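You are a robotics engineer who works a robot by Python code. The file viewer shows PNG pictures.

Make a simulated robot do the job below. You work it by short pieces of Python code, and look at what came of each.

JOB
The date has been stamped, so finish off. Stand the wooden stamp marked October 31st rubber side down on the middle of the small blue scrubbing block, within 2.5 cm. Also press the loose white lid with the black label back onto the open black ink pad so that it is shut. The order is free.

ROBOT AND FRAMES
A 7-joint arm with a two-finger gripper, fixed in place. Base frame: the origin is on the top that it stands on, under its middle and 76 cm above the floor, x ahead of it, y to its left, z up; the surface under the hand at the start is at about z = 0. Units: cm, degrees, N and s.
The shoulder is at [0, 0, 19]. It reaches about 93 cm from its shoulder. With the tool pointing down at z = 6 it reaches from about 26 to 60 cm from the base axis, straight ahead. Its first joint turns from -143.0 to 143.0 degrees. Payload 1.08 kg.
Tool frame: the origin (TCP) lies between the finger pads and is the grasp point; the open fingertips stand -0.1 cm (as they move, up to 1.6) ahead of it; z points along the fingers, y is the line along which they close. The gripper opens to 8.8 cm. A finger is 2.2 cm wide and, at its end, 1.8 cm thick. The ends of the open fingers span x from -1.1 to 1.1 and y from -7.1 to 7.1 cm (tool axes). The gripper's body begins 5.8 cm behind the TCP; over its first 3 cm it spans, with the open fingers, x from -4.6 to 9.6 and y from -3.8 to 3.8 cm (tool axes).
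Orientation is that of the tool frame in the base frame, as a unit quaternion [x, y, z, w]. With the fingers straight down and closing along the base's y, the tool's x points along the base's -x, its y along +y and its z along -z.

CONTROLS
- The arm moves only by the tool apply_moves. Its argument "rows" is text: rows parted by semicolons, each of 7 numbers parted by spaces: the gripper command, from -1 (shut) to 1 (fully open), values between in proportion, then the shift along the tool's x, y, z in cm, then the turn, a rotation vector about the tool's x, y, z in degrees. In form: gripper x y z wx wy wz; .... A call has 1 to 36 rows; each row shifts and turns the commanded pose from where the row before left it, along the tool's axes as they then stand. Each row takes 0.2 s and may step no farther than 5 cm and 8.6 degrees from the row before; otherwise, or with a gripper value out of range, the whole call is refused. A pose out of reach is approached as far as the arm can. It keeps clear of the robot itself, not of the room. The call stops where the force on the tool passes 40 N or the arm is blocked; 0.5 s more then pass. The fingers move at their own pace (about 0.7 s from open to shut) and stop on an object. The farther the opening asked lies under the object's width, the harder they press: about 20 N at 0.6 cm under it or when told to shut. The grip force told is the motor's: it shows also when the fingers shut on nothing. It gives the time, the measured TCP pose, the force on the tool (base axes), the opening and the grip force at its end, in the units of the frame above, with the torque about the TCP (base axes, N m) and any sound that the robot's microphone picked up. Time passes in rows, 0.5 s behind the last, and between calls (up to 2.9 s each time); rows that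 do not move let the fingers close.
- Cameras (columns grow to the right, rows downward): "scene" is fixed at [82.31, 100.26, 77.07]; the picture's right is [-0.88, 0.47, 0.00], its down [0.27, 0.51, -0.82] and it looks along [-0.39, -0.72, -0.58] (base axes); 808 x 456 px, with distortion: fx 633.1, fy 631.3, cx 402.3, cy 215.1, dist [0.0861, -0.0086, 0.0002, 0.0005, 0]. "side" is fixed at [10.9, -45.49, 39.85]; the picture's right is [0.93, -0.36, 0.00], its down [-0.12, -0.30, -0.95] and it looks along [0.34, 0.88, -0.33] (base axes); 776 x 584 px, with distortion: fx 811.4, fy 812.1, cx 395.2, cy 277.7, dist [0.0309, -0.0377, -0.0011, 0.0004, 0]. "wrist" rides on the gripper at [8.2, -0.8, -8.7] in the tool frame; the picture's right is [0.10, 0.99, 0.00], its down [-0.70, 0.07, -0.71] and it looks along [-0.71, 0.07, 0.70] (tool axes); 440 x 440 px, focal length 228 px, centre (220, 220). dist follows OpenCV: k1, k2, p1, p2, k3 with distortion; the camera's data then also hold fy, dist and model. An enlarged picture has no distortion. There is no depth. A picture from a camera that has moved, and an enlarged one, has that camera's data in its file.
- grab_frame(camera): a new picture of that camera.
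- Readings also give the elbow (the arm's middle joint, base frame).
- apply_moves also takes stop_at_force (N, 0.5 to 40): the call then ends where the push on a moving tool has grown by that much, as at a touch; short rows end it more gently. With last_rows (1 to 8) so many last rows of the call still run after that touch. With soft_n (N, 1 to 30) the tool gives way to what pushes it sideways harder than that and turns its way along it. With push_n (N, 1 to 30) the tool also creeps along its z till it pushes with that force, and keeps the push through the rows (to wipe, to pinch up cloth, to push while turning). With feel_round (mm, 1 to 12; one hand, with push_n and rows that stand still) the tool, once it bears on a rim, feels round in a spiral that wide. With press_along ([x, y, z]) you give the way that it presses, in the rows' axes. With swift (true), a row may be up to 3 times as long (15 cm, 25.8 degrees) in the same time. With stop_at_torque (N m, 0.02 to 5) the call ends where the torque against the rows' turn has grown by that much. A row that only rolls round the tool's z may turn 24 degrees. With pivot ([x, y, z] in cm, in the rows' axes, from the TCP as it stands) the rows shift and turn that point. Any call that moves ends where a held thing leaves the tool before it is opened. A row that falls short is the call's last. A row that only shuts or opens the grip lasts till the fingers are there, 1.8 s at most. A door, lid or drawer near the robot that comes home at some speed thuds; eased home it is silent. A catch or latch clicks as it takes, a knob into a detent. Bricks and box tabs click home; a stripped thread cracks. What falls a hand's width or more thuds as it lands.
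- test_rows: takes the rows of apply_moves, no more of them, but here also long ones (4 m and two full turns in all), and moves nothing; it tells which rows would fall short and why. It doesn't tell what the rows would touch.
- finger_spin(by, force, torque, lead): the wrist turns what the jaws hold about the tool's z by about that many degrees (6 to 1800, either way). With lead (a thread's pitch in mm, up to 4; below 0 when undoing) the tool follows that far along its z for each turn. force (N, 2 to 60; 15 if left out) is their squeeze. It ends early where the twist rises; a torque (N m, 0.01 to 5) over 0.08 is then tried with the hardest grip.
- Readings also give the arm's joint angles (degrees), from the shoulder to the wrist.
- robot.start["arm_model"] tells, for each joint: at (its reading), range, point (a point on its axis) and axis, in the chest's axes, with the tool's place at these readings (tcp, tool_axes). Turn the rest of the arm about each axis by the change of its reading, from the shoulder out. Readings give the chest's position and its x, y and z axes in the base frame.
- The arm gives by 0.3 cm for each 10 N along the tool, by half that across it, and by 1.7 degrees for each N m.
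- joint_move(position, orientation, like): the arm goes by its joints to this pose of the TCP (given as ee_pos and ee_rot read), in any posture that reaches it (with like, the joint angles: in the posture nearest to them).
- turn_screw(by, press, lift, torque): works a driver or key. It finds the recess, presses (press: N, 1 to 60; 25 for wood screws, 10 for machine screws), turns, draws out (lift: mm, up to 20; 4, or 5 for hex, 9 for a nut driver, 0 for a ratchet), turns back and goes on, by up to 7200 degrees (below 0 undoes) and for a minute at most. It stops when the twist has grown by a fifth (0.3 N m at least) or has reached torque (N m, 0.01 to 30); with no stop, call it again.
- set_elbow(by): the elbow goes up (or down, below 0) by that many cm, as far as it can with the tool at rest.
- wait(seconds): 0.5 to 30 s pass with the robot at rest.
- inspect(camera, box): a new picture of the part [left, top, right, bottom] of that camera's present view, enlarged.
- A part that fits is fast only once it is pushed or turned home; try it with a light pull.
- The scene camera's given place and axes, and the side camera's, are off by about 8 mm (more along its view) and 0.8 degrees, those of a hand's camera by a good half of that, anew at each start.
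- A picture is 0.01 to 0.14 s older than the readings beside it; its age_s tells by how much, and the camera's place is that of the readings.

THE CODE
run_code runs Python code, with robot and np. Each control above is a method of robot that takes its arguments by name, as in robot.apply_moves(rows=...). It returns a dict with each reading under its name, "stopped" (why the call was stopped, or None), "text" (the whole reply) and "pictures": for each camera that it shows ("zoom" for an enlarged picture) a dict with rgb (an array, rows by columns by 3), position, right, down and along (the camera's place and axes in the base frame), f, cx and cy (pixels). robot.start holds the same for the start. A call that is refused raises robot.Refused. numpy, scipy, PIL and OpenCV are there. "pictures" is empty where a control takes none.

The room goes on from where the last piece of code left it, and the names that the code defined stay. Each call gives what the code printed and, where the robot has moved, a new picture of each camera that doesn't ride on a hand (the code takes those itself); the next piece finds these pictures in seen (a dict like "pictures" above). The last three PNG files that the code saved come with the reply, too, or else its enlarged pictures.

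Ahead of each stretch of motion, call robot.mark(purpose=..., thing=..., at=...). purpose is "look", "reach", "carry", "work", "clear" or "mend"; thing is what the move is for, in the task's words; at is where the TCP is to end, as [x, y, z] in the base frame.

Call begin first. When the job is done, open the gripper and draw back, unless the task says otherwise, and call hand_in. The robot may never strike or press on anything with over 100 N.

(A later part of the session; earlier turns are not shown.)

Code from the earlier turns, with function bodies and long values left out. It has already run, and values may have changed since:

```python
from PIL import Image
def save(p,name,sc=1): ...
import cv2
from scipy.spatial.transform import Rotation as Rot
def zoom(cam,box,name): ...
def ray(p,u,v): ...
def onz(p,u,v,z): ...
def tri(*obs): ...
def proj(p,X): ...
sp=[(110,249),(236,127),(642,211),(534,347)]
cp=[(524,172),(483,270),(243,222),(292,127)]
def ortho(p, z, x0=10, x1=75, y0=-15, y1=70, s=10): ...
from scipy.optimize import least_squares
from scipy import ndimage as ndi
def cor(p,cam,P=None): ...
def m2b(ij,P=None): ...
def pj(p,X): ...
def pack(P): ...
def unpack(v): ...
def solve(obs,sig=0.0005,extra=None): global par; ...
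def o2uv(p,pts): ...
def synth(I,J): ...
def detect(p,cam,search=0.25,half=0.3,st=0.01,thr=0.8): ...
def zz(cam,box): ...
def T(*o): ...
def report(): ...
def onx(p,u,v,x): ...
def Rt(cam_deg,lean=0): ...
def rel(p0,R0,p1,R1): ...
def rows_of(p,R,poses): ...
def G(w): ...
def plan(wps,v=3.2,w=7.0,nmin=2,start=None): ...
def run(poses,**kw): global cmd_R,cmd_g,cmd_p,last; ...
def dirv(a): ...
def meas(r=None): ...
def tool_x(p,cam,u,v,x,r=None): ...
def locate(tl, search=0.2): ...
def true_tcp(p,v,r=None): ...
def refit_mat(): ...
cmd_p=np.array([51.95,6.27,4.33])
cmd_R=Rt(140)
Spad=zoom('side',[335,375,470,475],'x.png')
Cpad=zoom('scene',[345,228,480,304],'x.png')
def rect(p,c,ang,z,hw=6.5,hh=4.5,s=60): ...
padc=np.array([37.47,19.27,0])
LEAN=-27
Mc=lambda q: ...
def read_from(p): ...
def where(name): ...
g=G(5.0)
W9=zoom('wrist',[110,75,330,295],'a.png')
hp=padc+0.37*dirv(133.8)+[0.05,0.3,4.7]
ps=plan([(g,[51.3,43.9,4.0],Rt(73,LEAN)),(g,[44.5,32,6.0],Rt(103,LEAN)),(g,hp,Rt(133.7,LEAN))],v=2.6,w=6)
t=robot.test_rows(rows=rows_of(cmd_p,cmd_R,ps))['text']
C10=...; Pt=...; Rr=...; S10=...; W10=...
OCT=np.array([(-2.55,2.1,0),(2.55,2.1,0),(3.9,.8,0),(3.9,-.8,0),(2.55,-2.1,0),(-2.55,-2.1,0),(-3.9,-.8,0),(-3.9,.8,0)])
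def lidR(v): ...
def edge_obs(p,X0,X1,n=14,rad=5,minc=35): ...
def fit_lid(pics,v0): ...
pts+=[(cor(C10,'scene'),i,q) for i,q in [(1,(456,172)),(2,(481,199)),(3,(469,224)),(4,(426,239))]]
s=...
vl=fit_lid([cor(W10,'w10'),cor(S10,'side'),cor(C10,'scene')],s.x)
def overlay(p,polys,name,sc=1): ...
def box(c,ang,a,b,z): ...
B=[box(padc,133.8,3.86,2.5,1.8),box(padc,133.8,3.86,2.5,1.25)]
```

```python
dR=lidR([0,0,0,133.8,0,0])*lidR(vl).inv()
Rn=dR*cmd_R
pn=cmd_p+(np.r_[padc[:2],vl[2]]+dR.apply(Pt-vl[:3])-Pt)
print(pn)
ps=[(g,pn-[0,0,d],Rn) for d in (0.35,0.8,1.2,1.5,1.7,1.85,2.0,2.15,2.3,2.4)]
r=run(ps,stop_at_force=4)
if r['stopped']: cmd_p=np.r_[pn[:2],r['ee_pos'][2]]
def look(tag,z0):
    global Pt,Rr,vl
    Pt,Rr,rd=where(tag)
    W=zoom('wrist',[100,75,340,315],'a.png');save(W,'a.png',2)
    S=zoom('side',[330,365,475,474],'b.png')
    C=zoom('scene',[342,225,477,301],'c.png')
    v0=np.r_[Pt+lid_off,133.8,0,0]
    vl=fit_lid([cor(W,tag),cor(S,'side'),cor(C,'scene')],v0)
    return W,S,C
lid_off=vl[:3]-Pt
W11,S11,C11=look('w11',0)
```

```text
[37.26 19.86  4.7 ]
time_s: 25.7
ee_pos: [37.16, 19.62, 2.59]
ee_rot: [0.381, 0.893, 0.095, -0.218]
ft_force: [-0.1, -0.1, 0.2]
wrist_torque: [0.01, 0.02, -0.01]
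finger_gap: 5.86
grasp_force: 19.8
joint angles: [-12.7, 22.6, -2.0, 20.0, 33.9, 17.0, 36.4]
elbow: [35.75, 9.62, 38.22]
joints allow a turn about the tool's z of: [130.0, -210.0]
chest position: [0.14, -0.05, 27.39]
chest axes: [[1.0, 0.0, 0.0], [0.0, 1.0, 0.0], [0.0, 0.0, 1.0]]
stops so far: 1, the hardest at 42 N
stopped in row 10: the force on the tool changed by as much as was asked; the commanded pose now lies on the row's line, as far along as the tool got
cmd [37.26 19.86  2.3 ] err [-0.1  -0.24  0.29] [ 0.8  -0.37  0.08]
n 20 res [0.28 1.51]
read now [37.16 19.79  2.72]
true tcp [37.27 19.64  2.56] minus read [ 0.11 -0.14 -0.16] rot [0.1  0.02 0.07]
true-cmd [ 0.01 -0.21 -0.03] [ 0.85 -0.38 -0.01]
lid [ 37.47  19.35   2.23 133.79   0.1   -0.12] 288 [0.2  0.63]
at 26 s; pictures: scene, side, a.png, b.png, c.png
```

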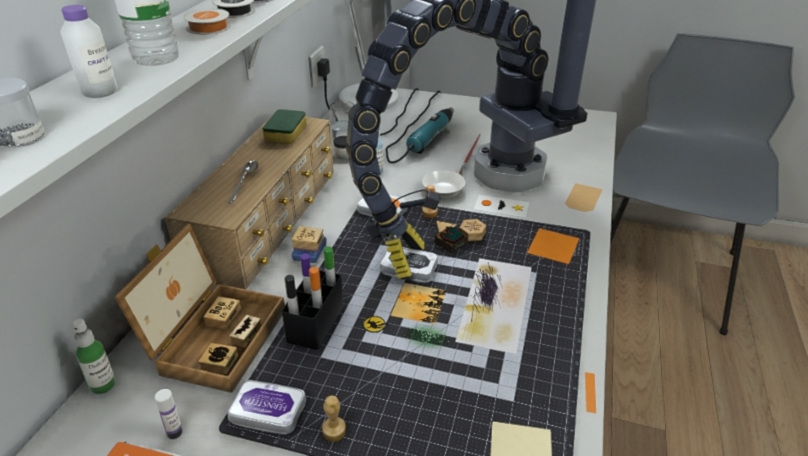

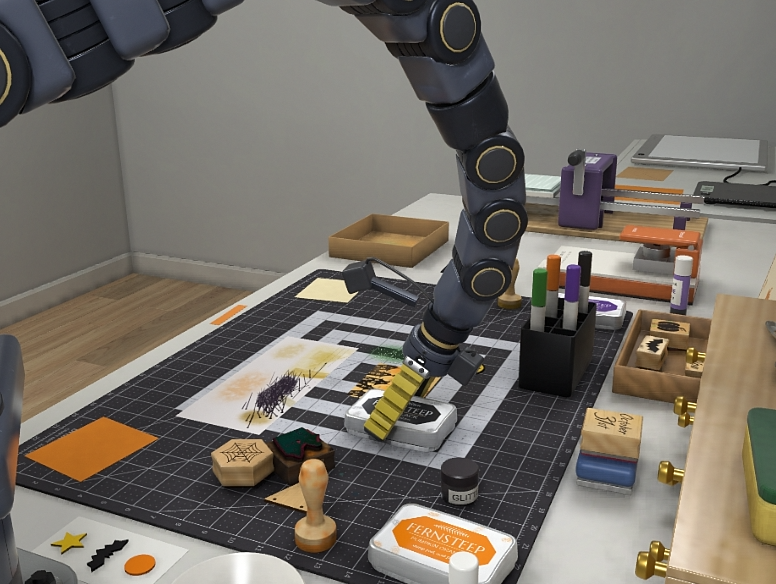

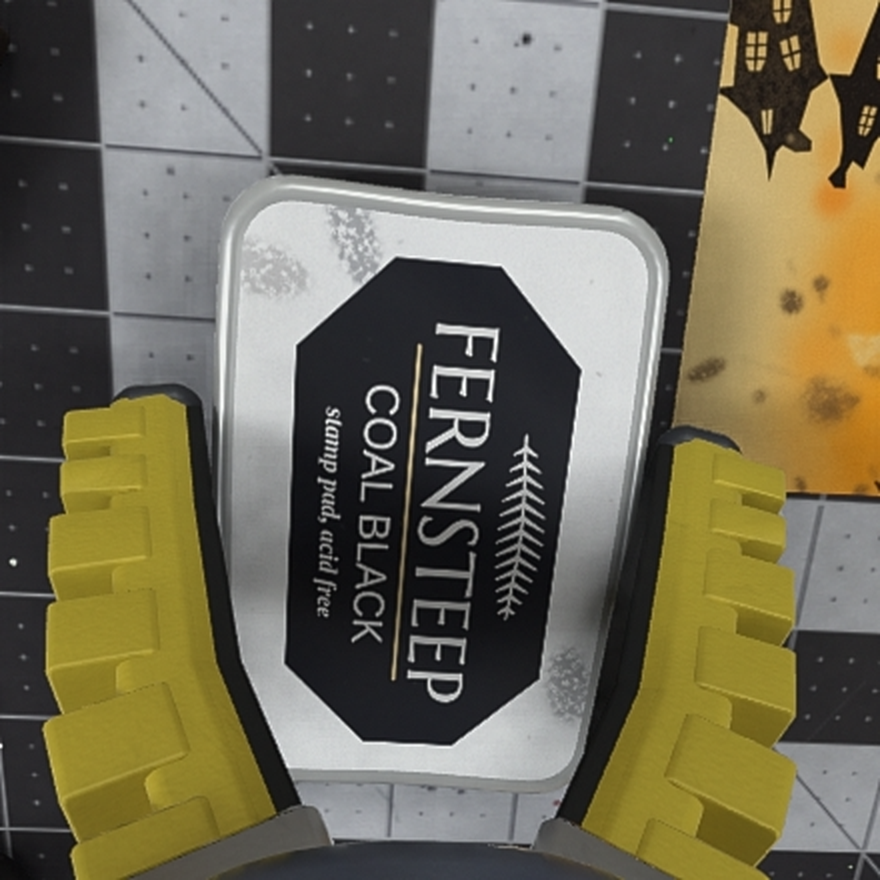

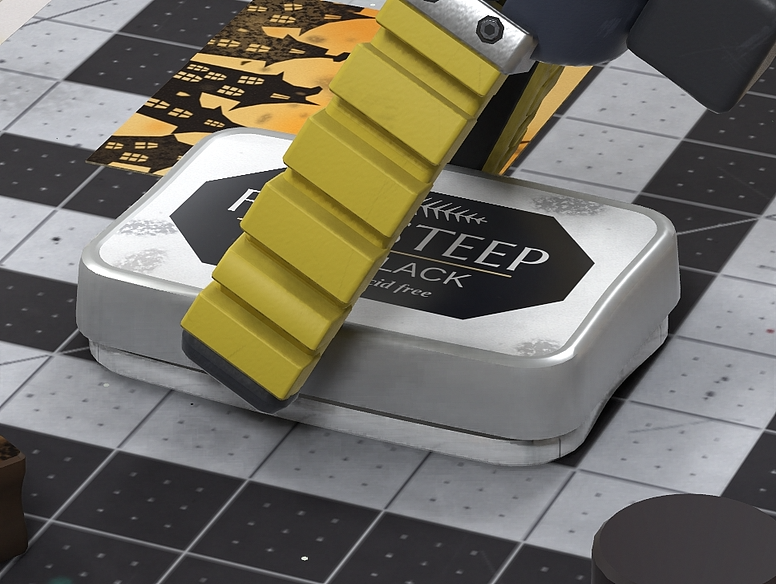

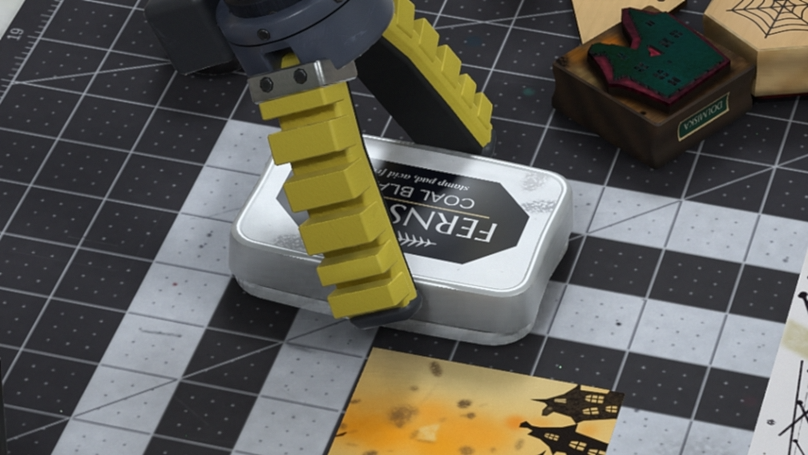

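```python
robot.mark(purpose='work',thing='white lid on the black ink pad',at=[37.2,19.7,2.4])
p0=cmd_p.copy()+[0,-0.03,0]
ps=[(g,p0-[0,0,d],cmd_R) for d in (0.2,0.4,0.55,0.7,0.8,0.9,0.9,0.9)]
r=run(ps,stop_at_force=30)
if r['stopped']: cmd_p=np.r_[p0[:2],r['ee_pos'][2]]
W12,S12,C12=look('w12',0)
```

```text
time_s: 27.6
ee_pos: [37.24, 19.66, 2.4]
ee_rot: [0.38, 0.894, 0.093, -0.22]
ft_force: [-2.0, 2.7, 17.5]
mean force: [-2.61, 2.56, 17.37]
wrist_torque: [-0.06, -0.08, -0.01]
finger_gap: 6.33
grasp_force: 18.3
joint angles: [-12.6, 22.9, -2.0, 19.8, 33.9, 17.1, 36.4]
elbow: [36.05, 9.54, 37.73]
joints allow a turn about the tool's z of: [130.0, -210.0]
chest position: [0.14, -0.05, 27.39]
chest axes: [[1.0, 0.0, 0.0002], [0.0, 1.0, 0.0001], [-0.0002, -0.0001, 1.0]]
heard: snap
stops so far: 1, the hardest at 42 N
cmd [37.26 19.83  1.69] err [-0.02 -0.17  0.71] [ 0.7  -0.11  0.3 ]
n 18 res [0.27 2.04]
read now [37.27 19.74  2.48]
true tcp [37.3  19.66  2.23] minus read [ 0.03 -0.08 -0.24] rot [ 0.1  -0.05 -0.01]
true-cmd [ 0.04 -0.17  0.54] [ 0.92 -0.18  0.06]
lid [ 37.53  19.32   2.08 133.7    0.01   0.28] 284 [0.2  0.61]
at 28 s; pictures: scene, side, a.png, b.png, c.png
```

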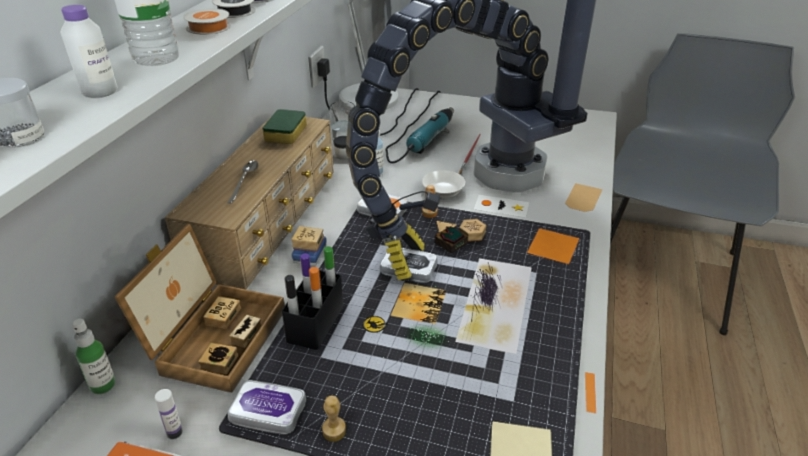

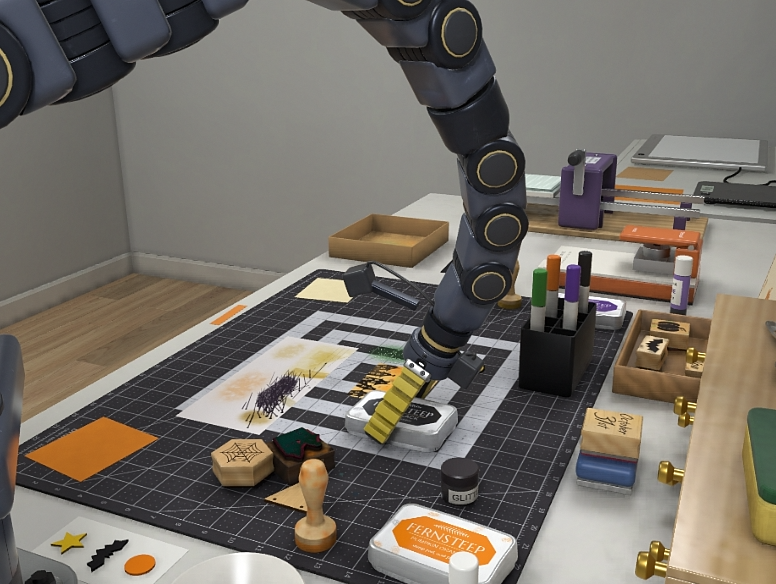

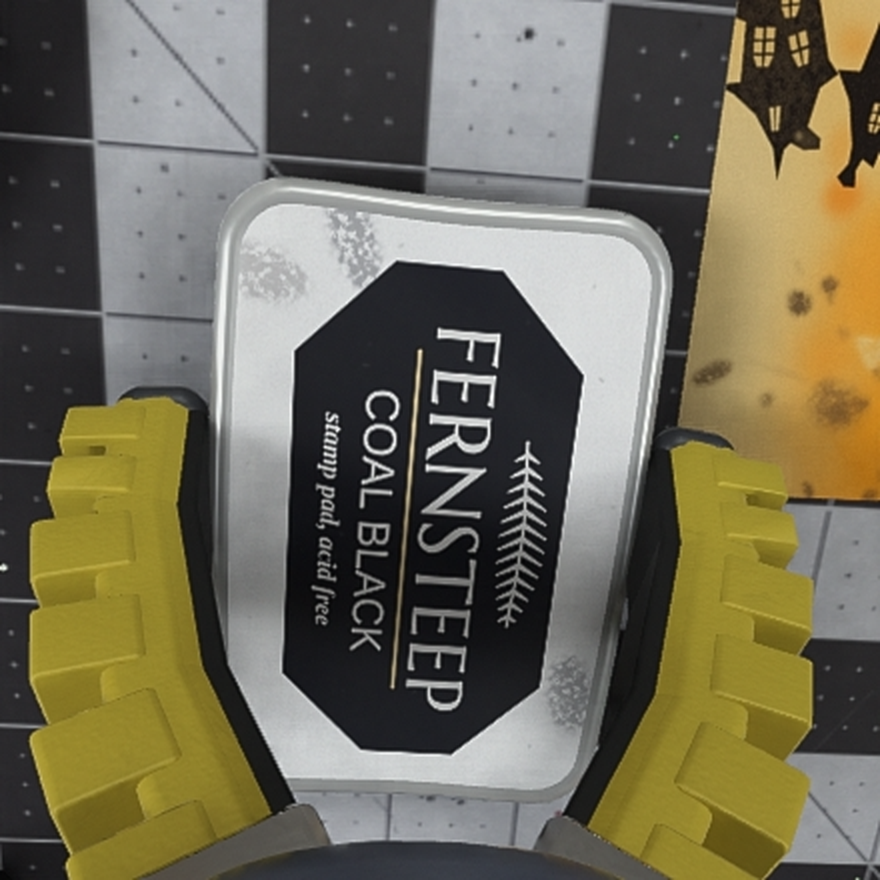

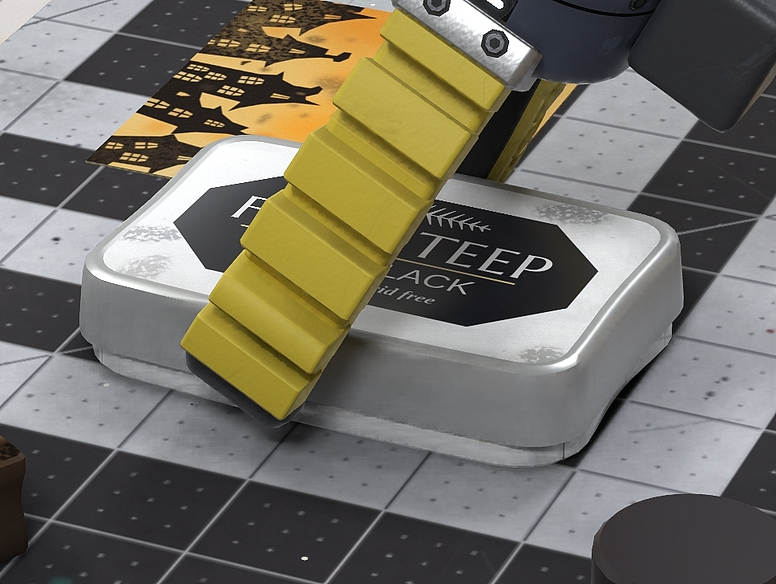

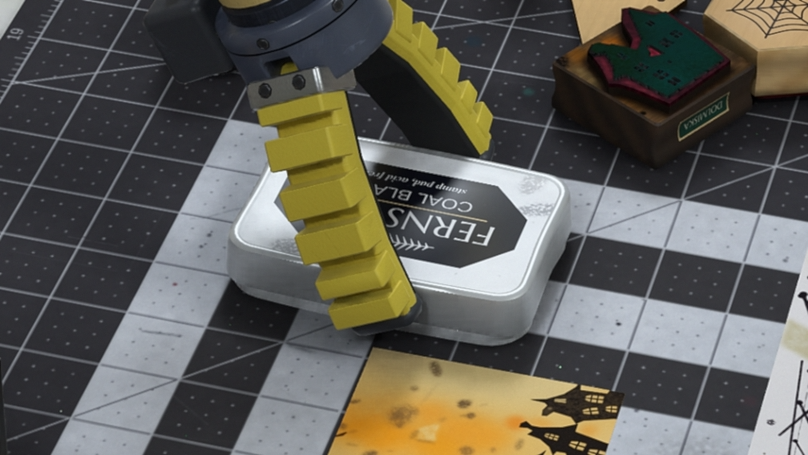

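```python
robot.mark(purpose='work',thing='white lid on the black ink pad (light pull to check)',at=[37.2,19.7,3.0])
ps=[(g,np.r_[p0[:2],z],cmd_R) for z in (2.1,2.5,2.8)]
r=run(ps)
W13,S13,C13=look('w13',0)
```

```text
time_s: 28.8
ee_pos: [37.35, 19.61, 2.77]
ee_rot: [0.382, 0.893, 0.096, -0.219]
ft_force: [0.0, -0.3, -1.0]
wrist_torque: [-0.01, 0.02, 0.0]
finger_gap: 5.9
grasp_force: 20.2
joint angles: [-12.6, 22.5, -1.8, 20.0, 33.8, 17.1, 36.3]
elbow: [35.57, 9.34, 38.05]
joints allow a turn about the tool's z of: [130.0, -210.0]
chest position: [0.14, -0.05, 27.39]
chest axes: [[1.0, 0.0, 0.0], [0.0, 1.0, 0.0], [0.0, 0.0, 1.0]]
stops so far: 1, the hardest at 42 N
cmd [37.26 19.83  2.8 ] err [ 0.09 -0.22 -0.03] [ 0.92 -0.3  -0.04]
n 20 res [0.36 1.5 ]
read now [37.25 19.68  2.89]
true tcp [37.28 19.52  2.72] minus read [ 0.03 -0.15 -0.17] rot [0.09 0.03 0.01]
true-cmd [ 0.02 -0.3  -0.08] [ 1.03 -0.21 -0.01]
lid [ 37.47  19.24   2.45 133.72   0.27   0.05] 286 [0.2 0.6]
at 29 s; pictures: scene, side, a.png, b.png, c.png
```

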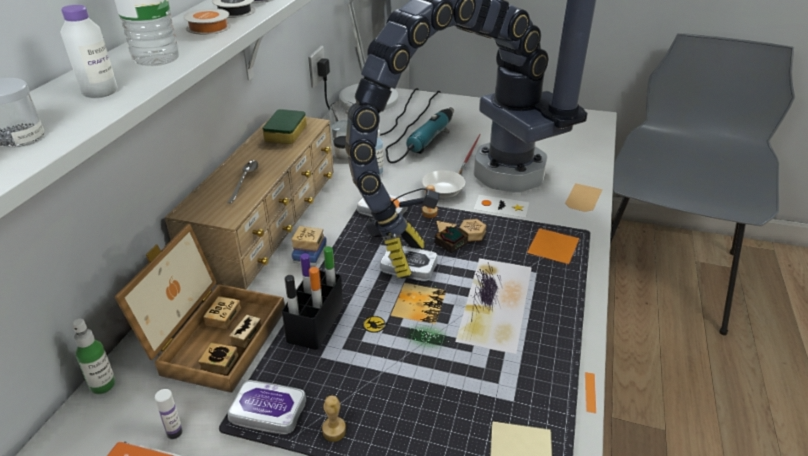

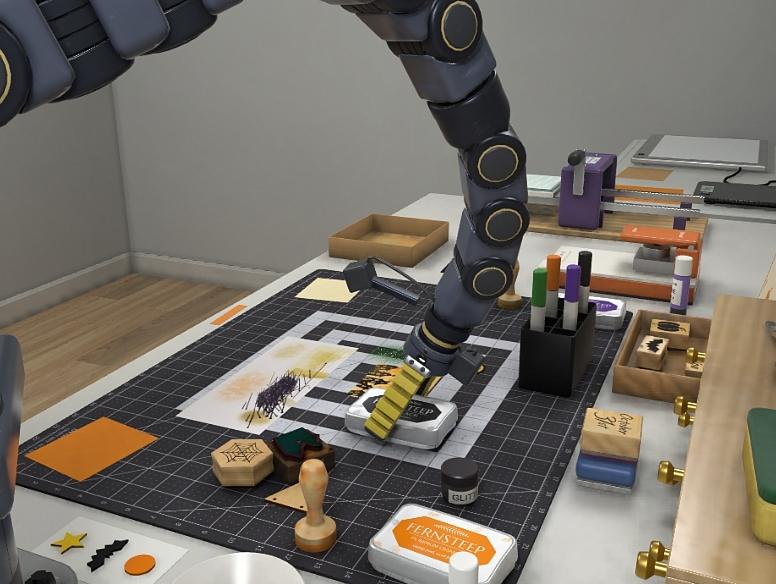

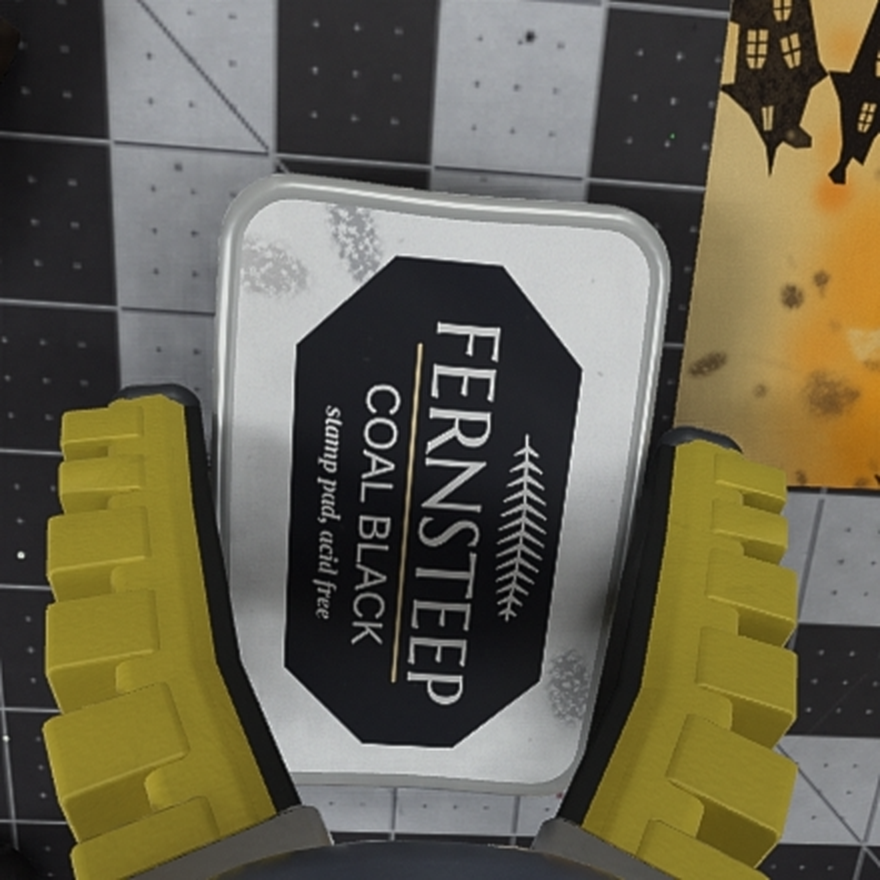

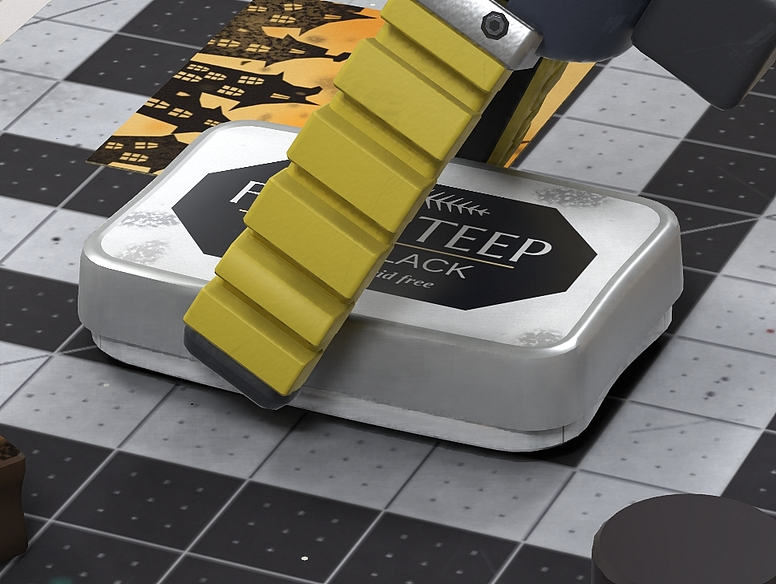

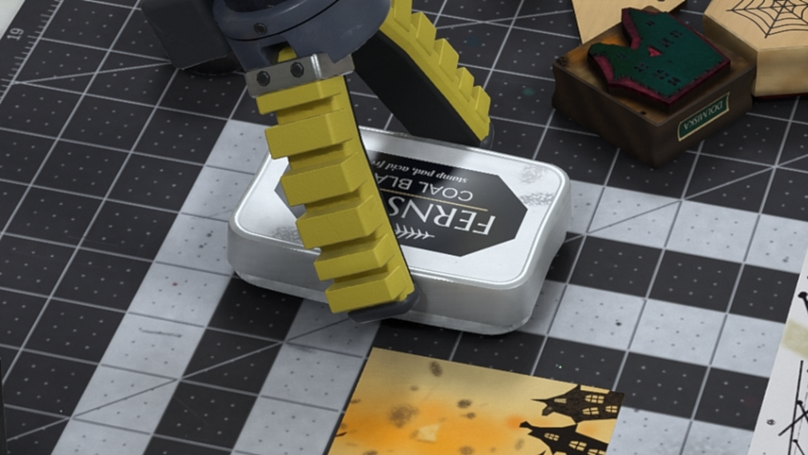

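```python
robot.mark(purpose='carry',thing='shut black ink pad',at=[37.2,19.7,2.45])
r=run([(g,np.r_[p0[:2],z],cmd_R) for z in (2.5,2.25)])
robot.mark(purpose='clear',thing='shut black ink pad',at=[37.5,19,17])
st=(G(7.3),cmd_p.copy(),cmd_R)
ps=[st]+plan([(G(7.8),cmd_p+[0.2,-0.3,4.5],Rt(133.8,-25)),(1.0,[37.5,19,17],Rt(133.8,-12))],start=st)
r=run(ps)
Sf=zoom('side',[330,365,475,474],'a.png')
Cf=zoom('scene',[342,225,477,301],'x.png')
vl=fit_lid([cor(Sf,'side'),cor(Cf,'scene')],[37.48,19.28,2.1,133.7,0,0])
Sb=zoom('side',[520,370,700,510],'b.png')
Cb=zoom('scene',[275,205,455,307],'c.png')
```

```text
time_s: 29.5
ee_pos: [37.04, 19.6, 2.35]
ee_rot: [0.38, 0.893, 0.094, -0.221]
ft_force: [-1.8, 1.1, 7.0]
wrist_torque: [-0.07, -0.06, 0.02]
finger_gap: 6.0
grasp_force: 20.8
joint angles: [-12.7, 22.8, -1.8, 19.9, 33.9, 17.0, 36.1]
elbow: [35.88, 9.34, 38.01]
joints allow a turn about the tool's z of: [130.0, -210.0]
chest position: [0.14, -0.05, 27.39]
chest axes: [[1.0, 0.0, 0.0001], [0.0, 1.0, 0.0], [-0.0001, 0.0, 1.0]]
stops so far: 1, the hardest at 42 N
cmd [37.26 19.83  2.25] err [-0.22 -0.23  0.1 ] [ 0.85 -0.03  0.24]
time_s: 32.2
ee_pos: [37.41, 18.61, 16.98]
ee_rot: [0.389, 0.914, 0.048, -0.099]
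ft_force: [-0.2, -0.6, 0.1]
wrist_torque: [0.04, -0.04, -0.01]
finger_gap: 8.81
grasp_force: 0.0
joint angles: [-11.8, 13.3, -9.0, 22.8, 31.6, 18.7, 49.4]
elbow: [28.3, 11.96, 51.48]
joints allow a turn about the tool's z of: [130.0, -250.0]
chest position: [0.14, -0.05, 27.39]
chest axes: [[1.0, 0.0, 0.0], [0.0, 1.0, 0.0], [0.0, 0.0, 1.0]]
stops so far: 1, the hardest at 42 N
cmd [37.5 19.  17. ] err [-0.09 -0.39 -0.02] [ 0.88 -0.01  0.03]
lid [ 37.45  19.27   2.1  133.73  -0.02  -0.  ] 209 [0.19 0.6 ]
at 32 s; pictures: scene, side, x.png, b.png, c.png
```

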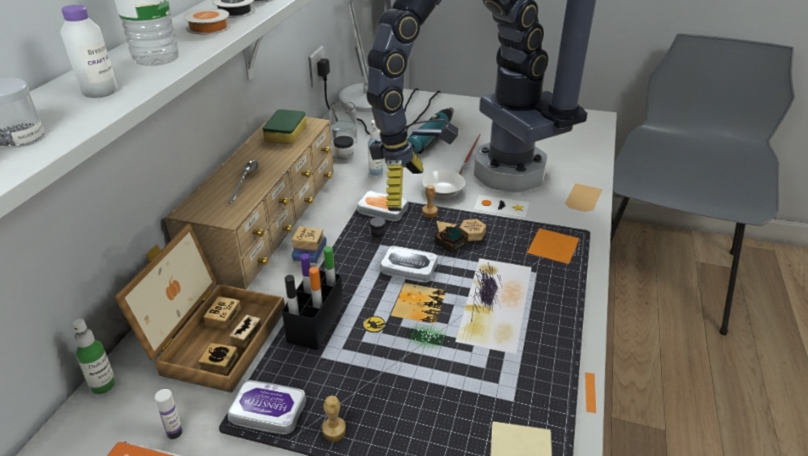

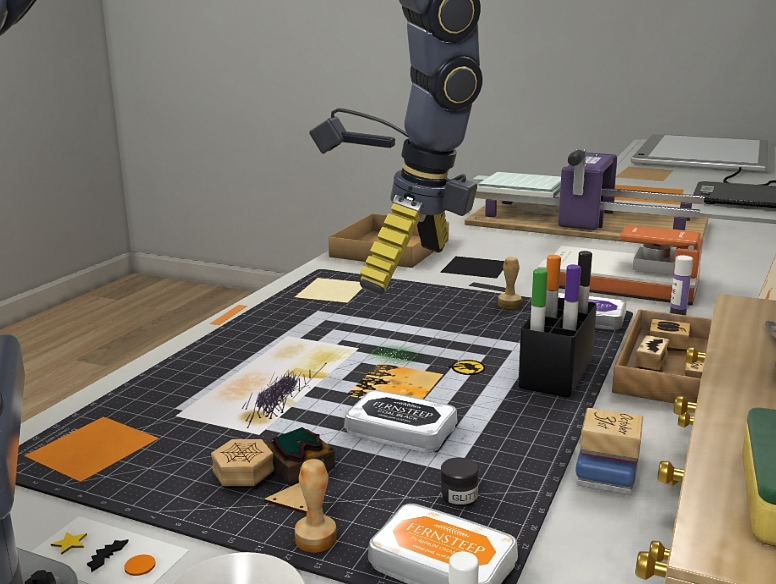

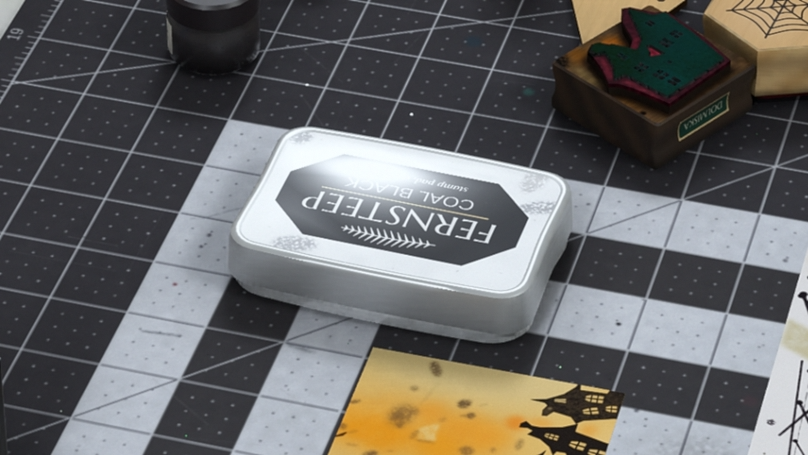

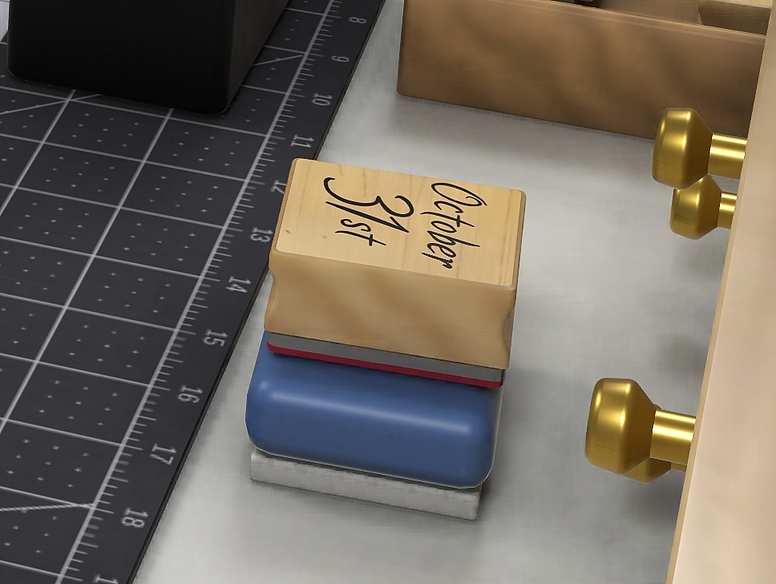

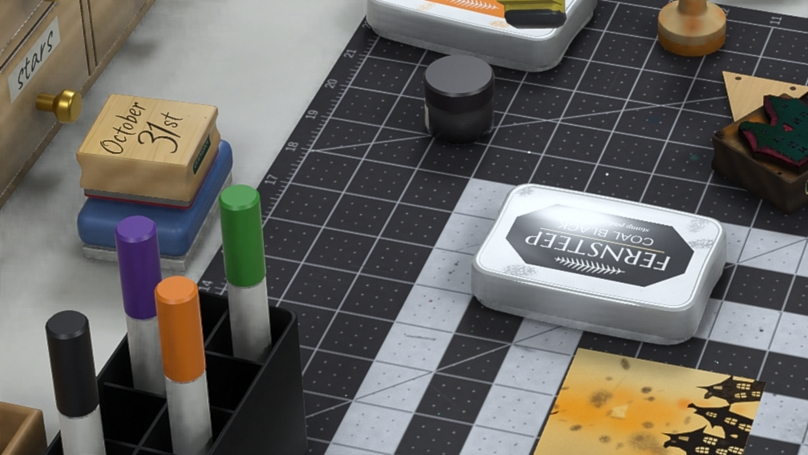

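```python
X=np.array([T(('side',Sb,*a),('scene',Cb,*b))[0] for a,b in [((271,252),(217,106)),((293,158),(190,166)),((527,191),(77,153)),((518,289),(111,94))]])
f=(onz(cor(Sb,'side'),476,519,0)+onz(cor(Cb,'scene'),184,273,0))/2
print(X,X.mean(0),f,np.linalg.norm((X.mean(0)-f)[:2]))
```

```text
[[48.86  5.8   4.68]
 [51.57  9.15  4.67]
 [55.39  6.03  4.67]
 [52.6   2.69  4.67]] [52.11  5.92  4.68] [52.08  6.05  0.  ] 0.13310364864750462
at 32 s; pictures: none, as the robot has not moved
```

Request:
hand_in()

```text
Handed in.
```

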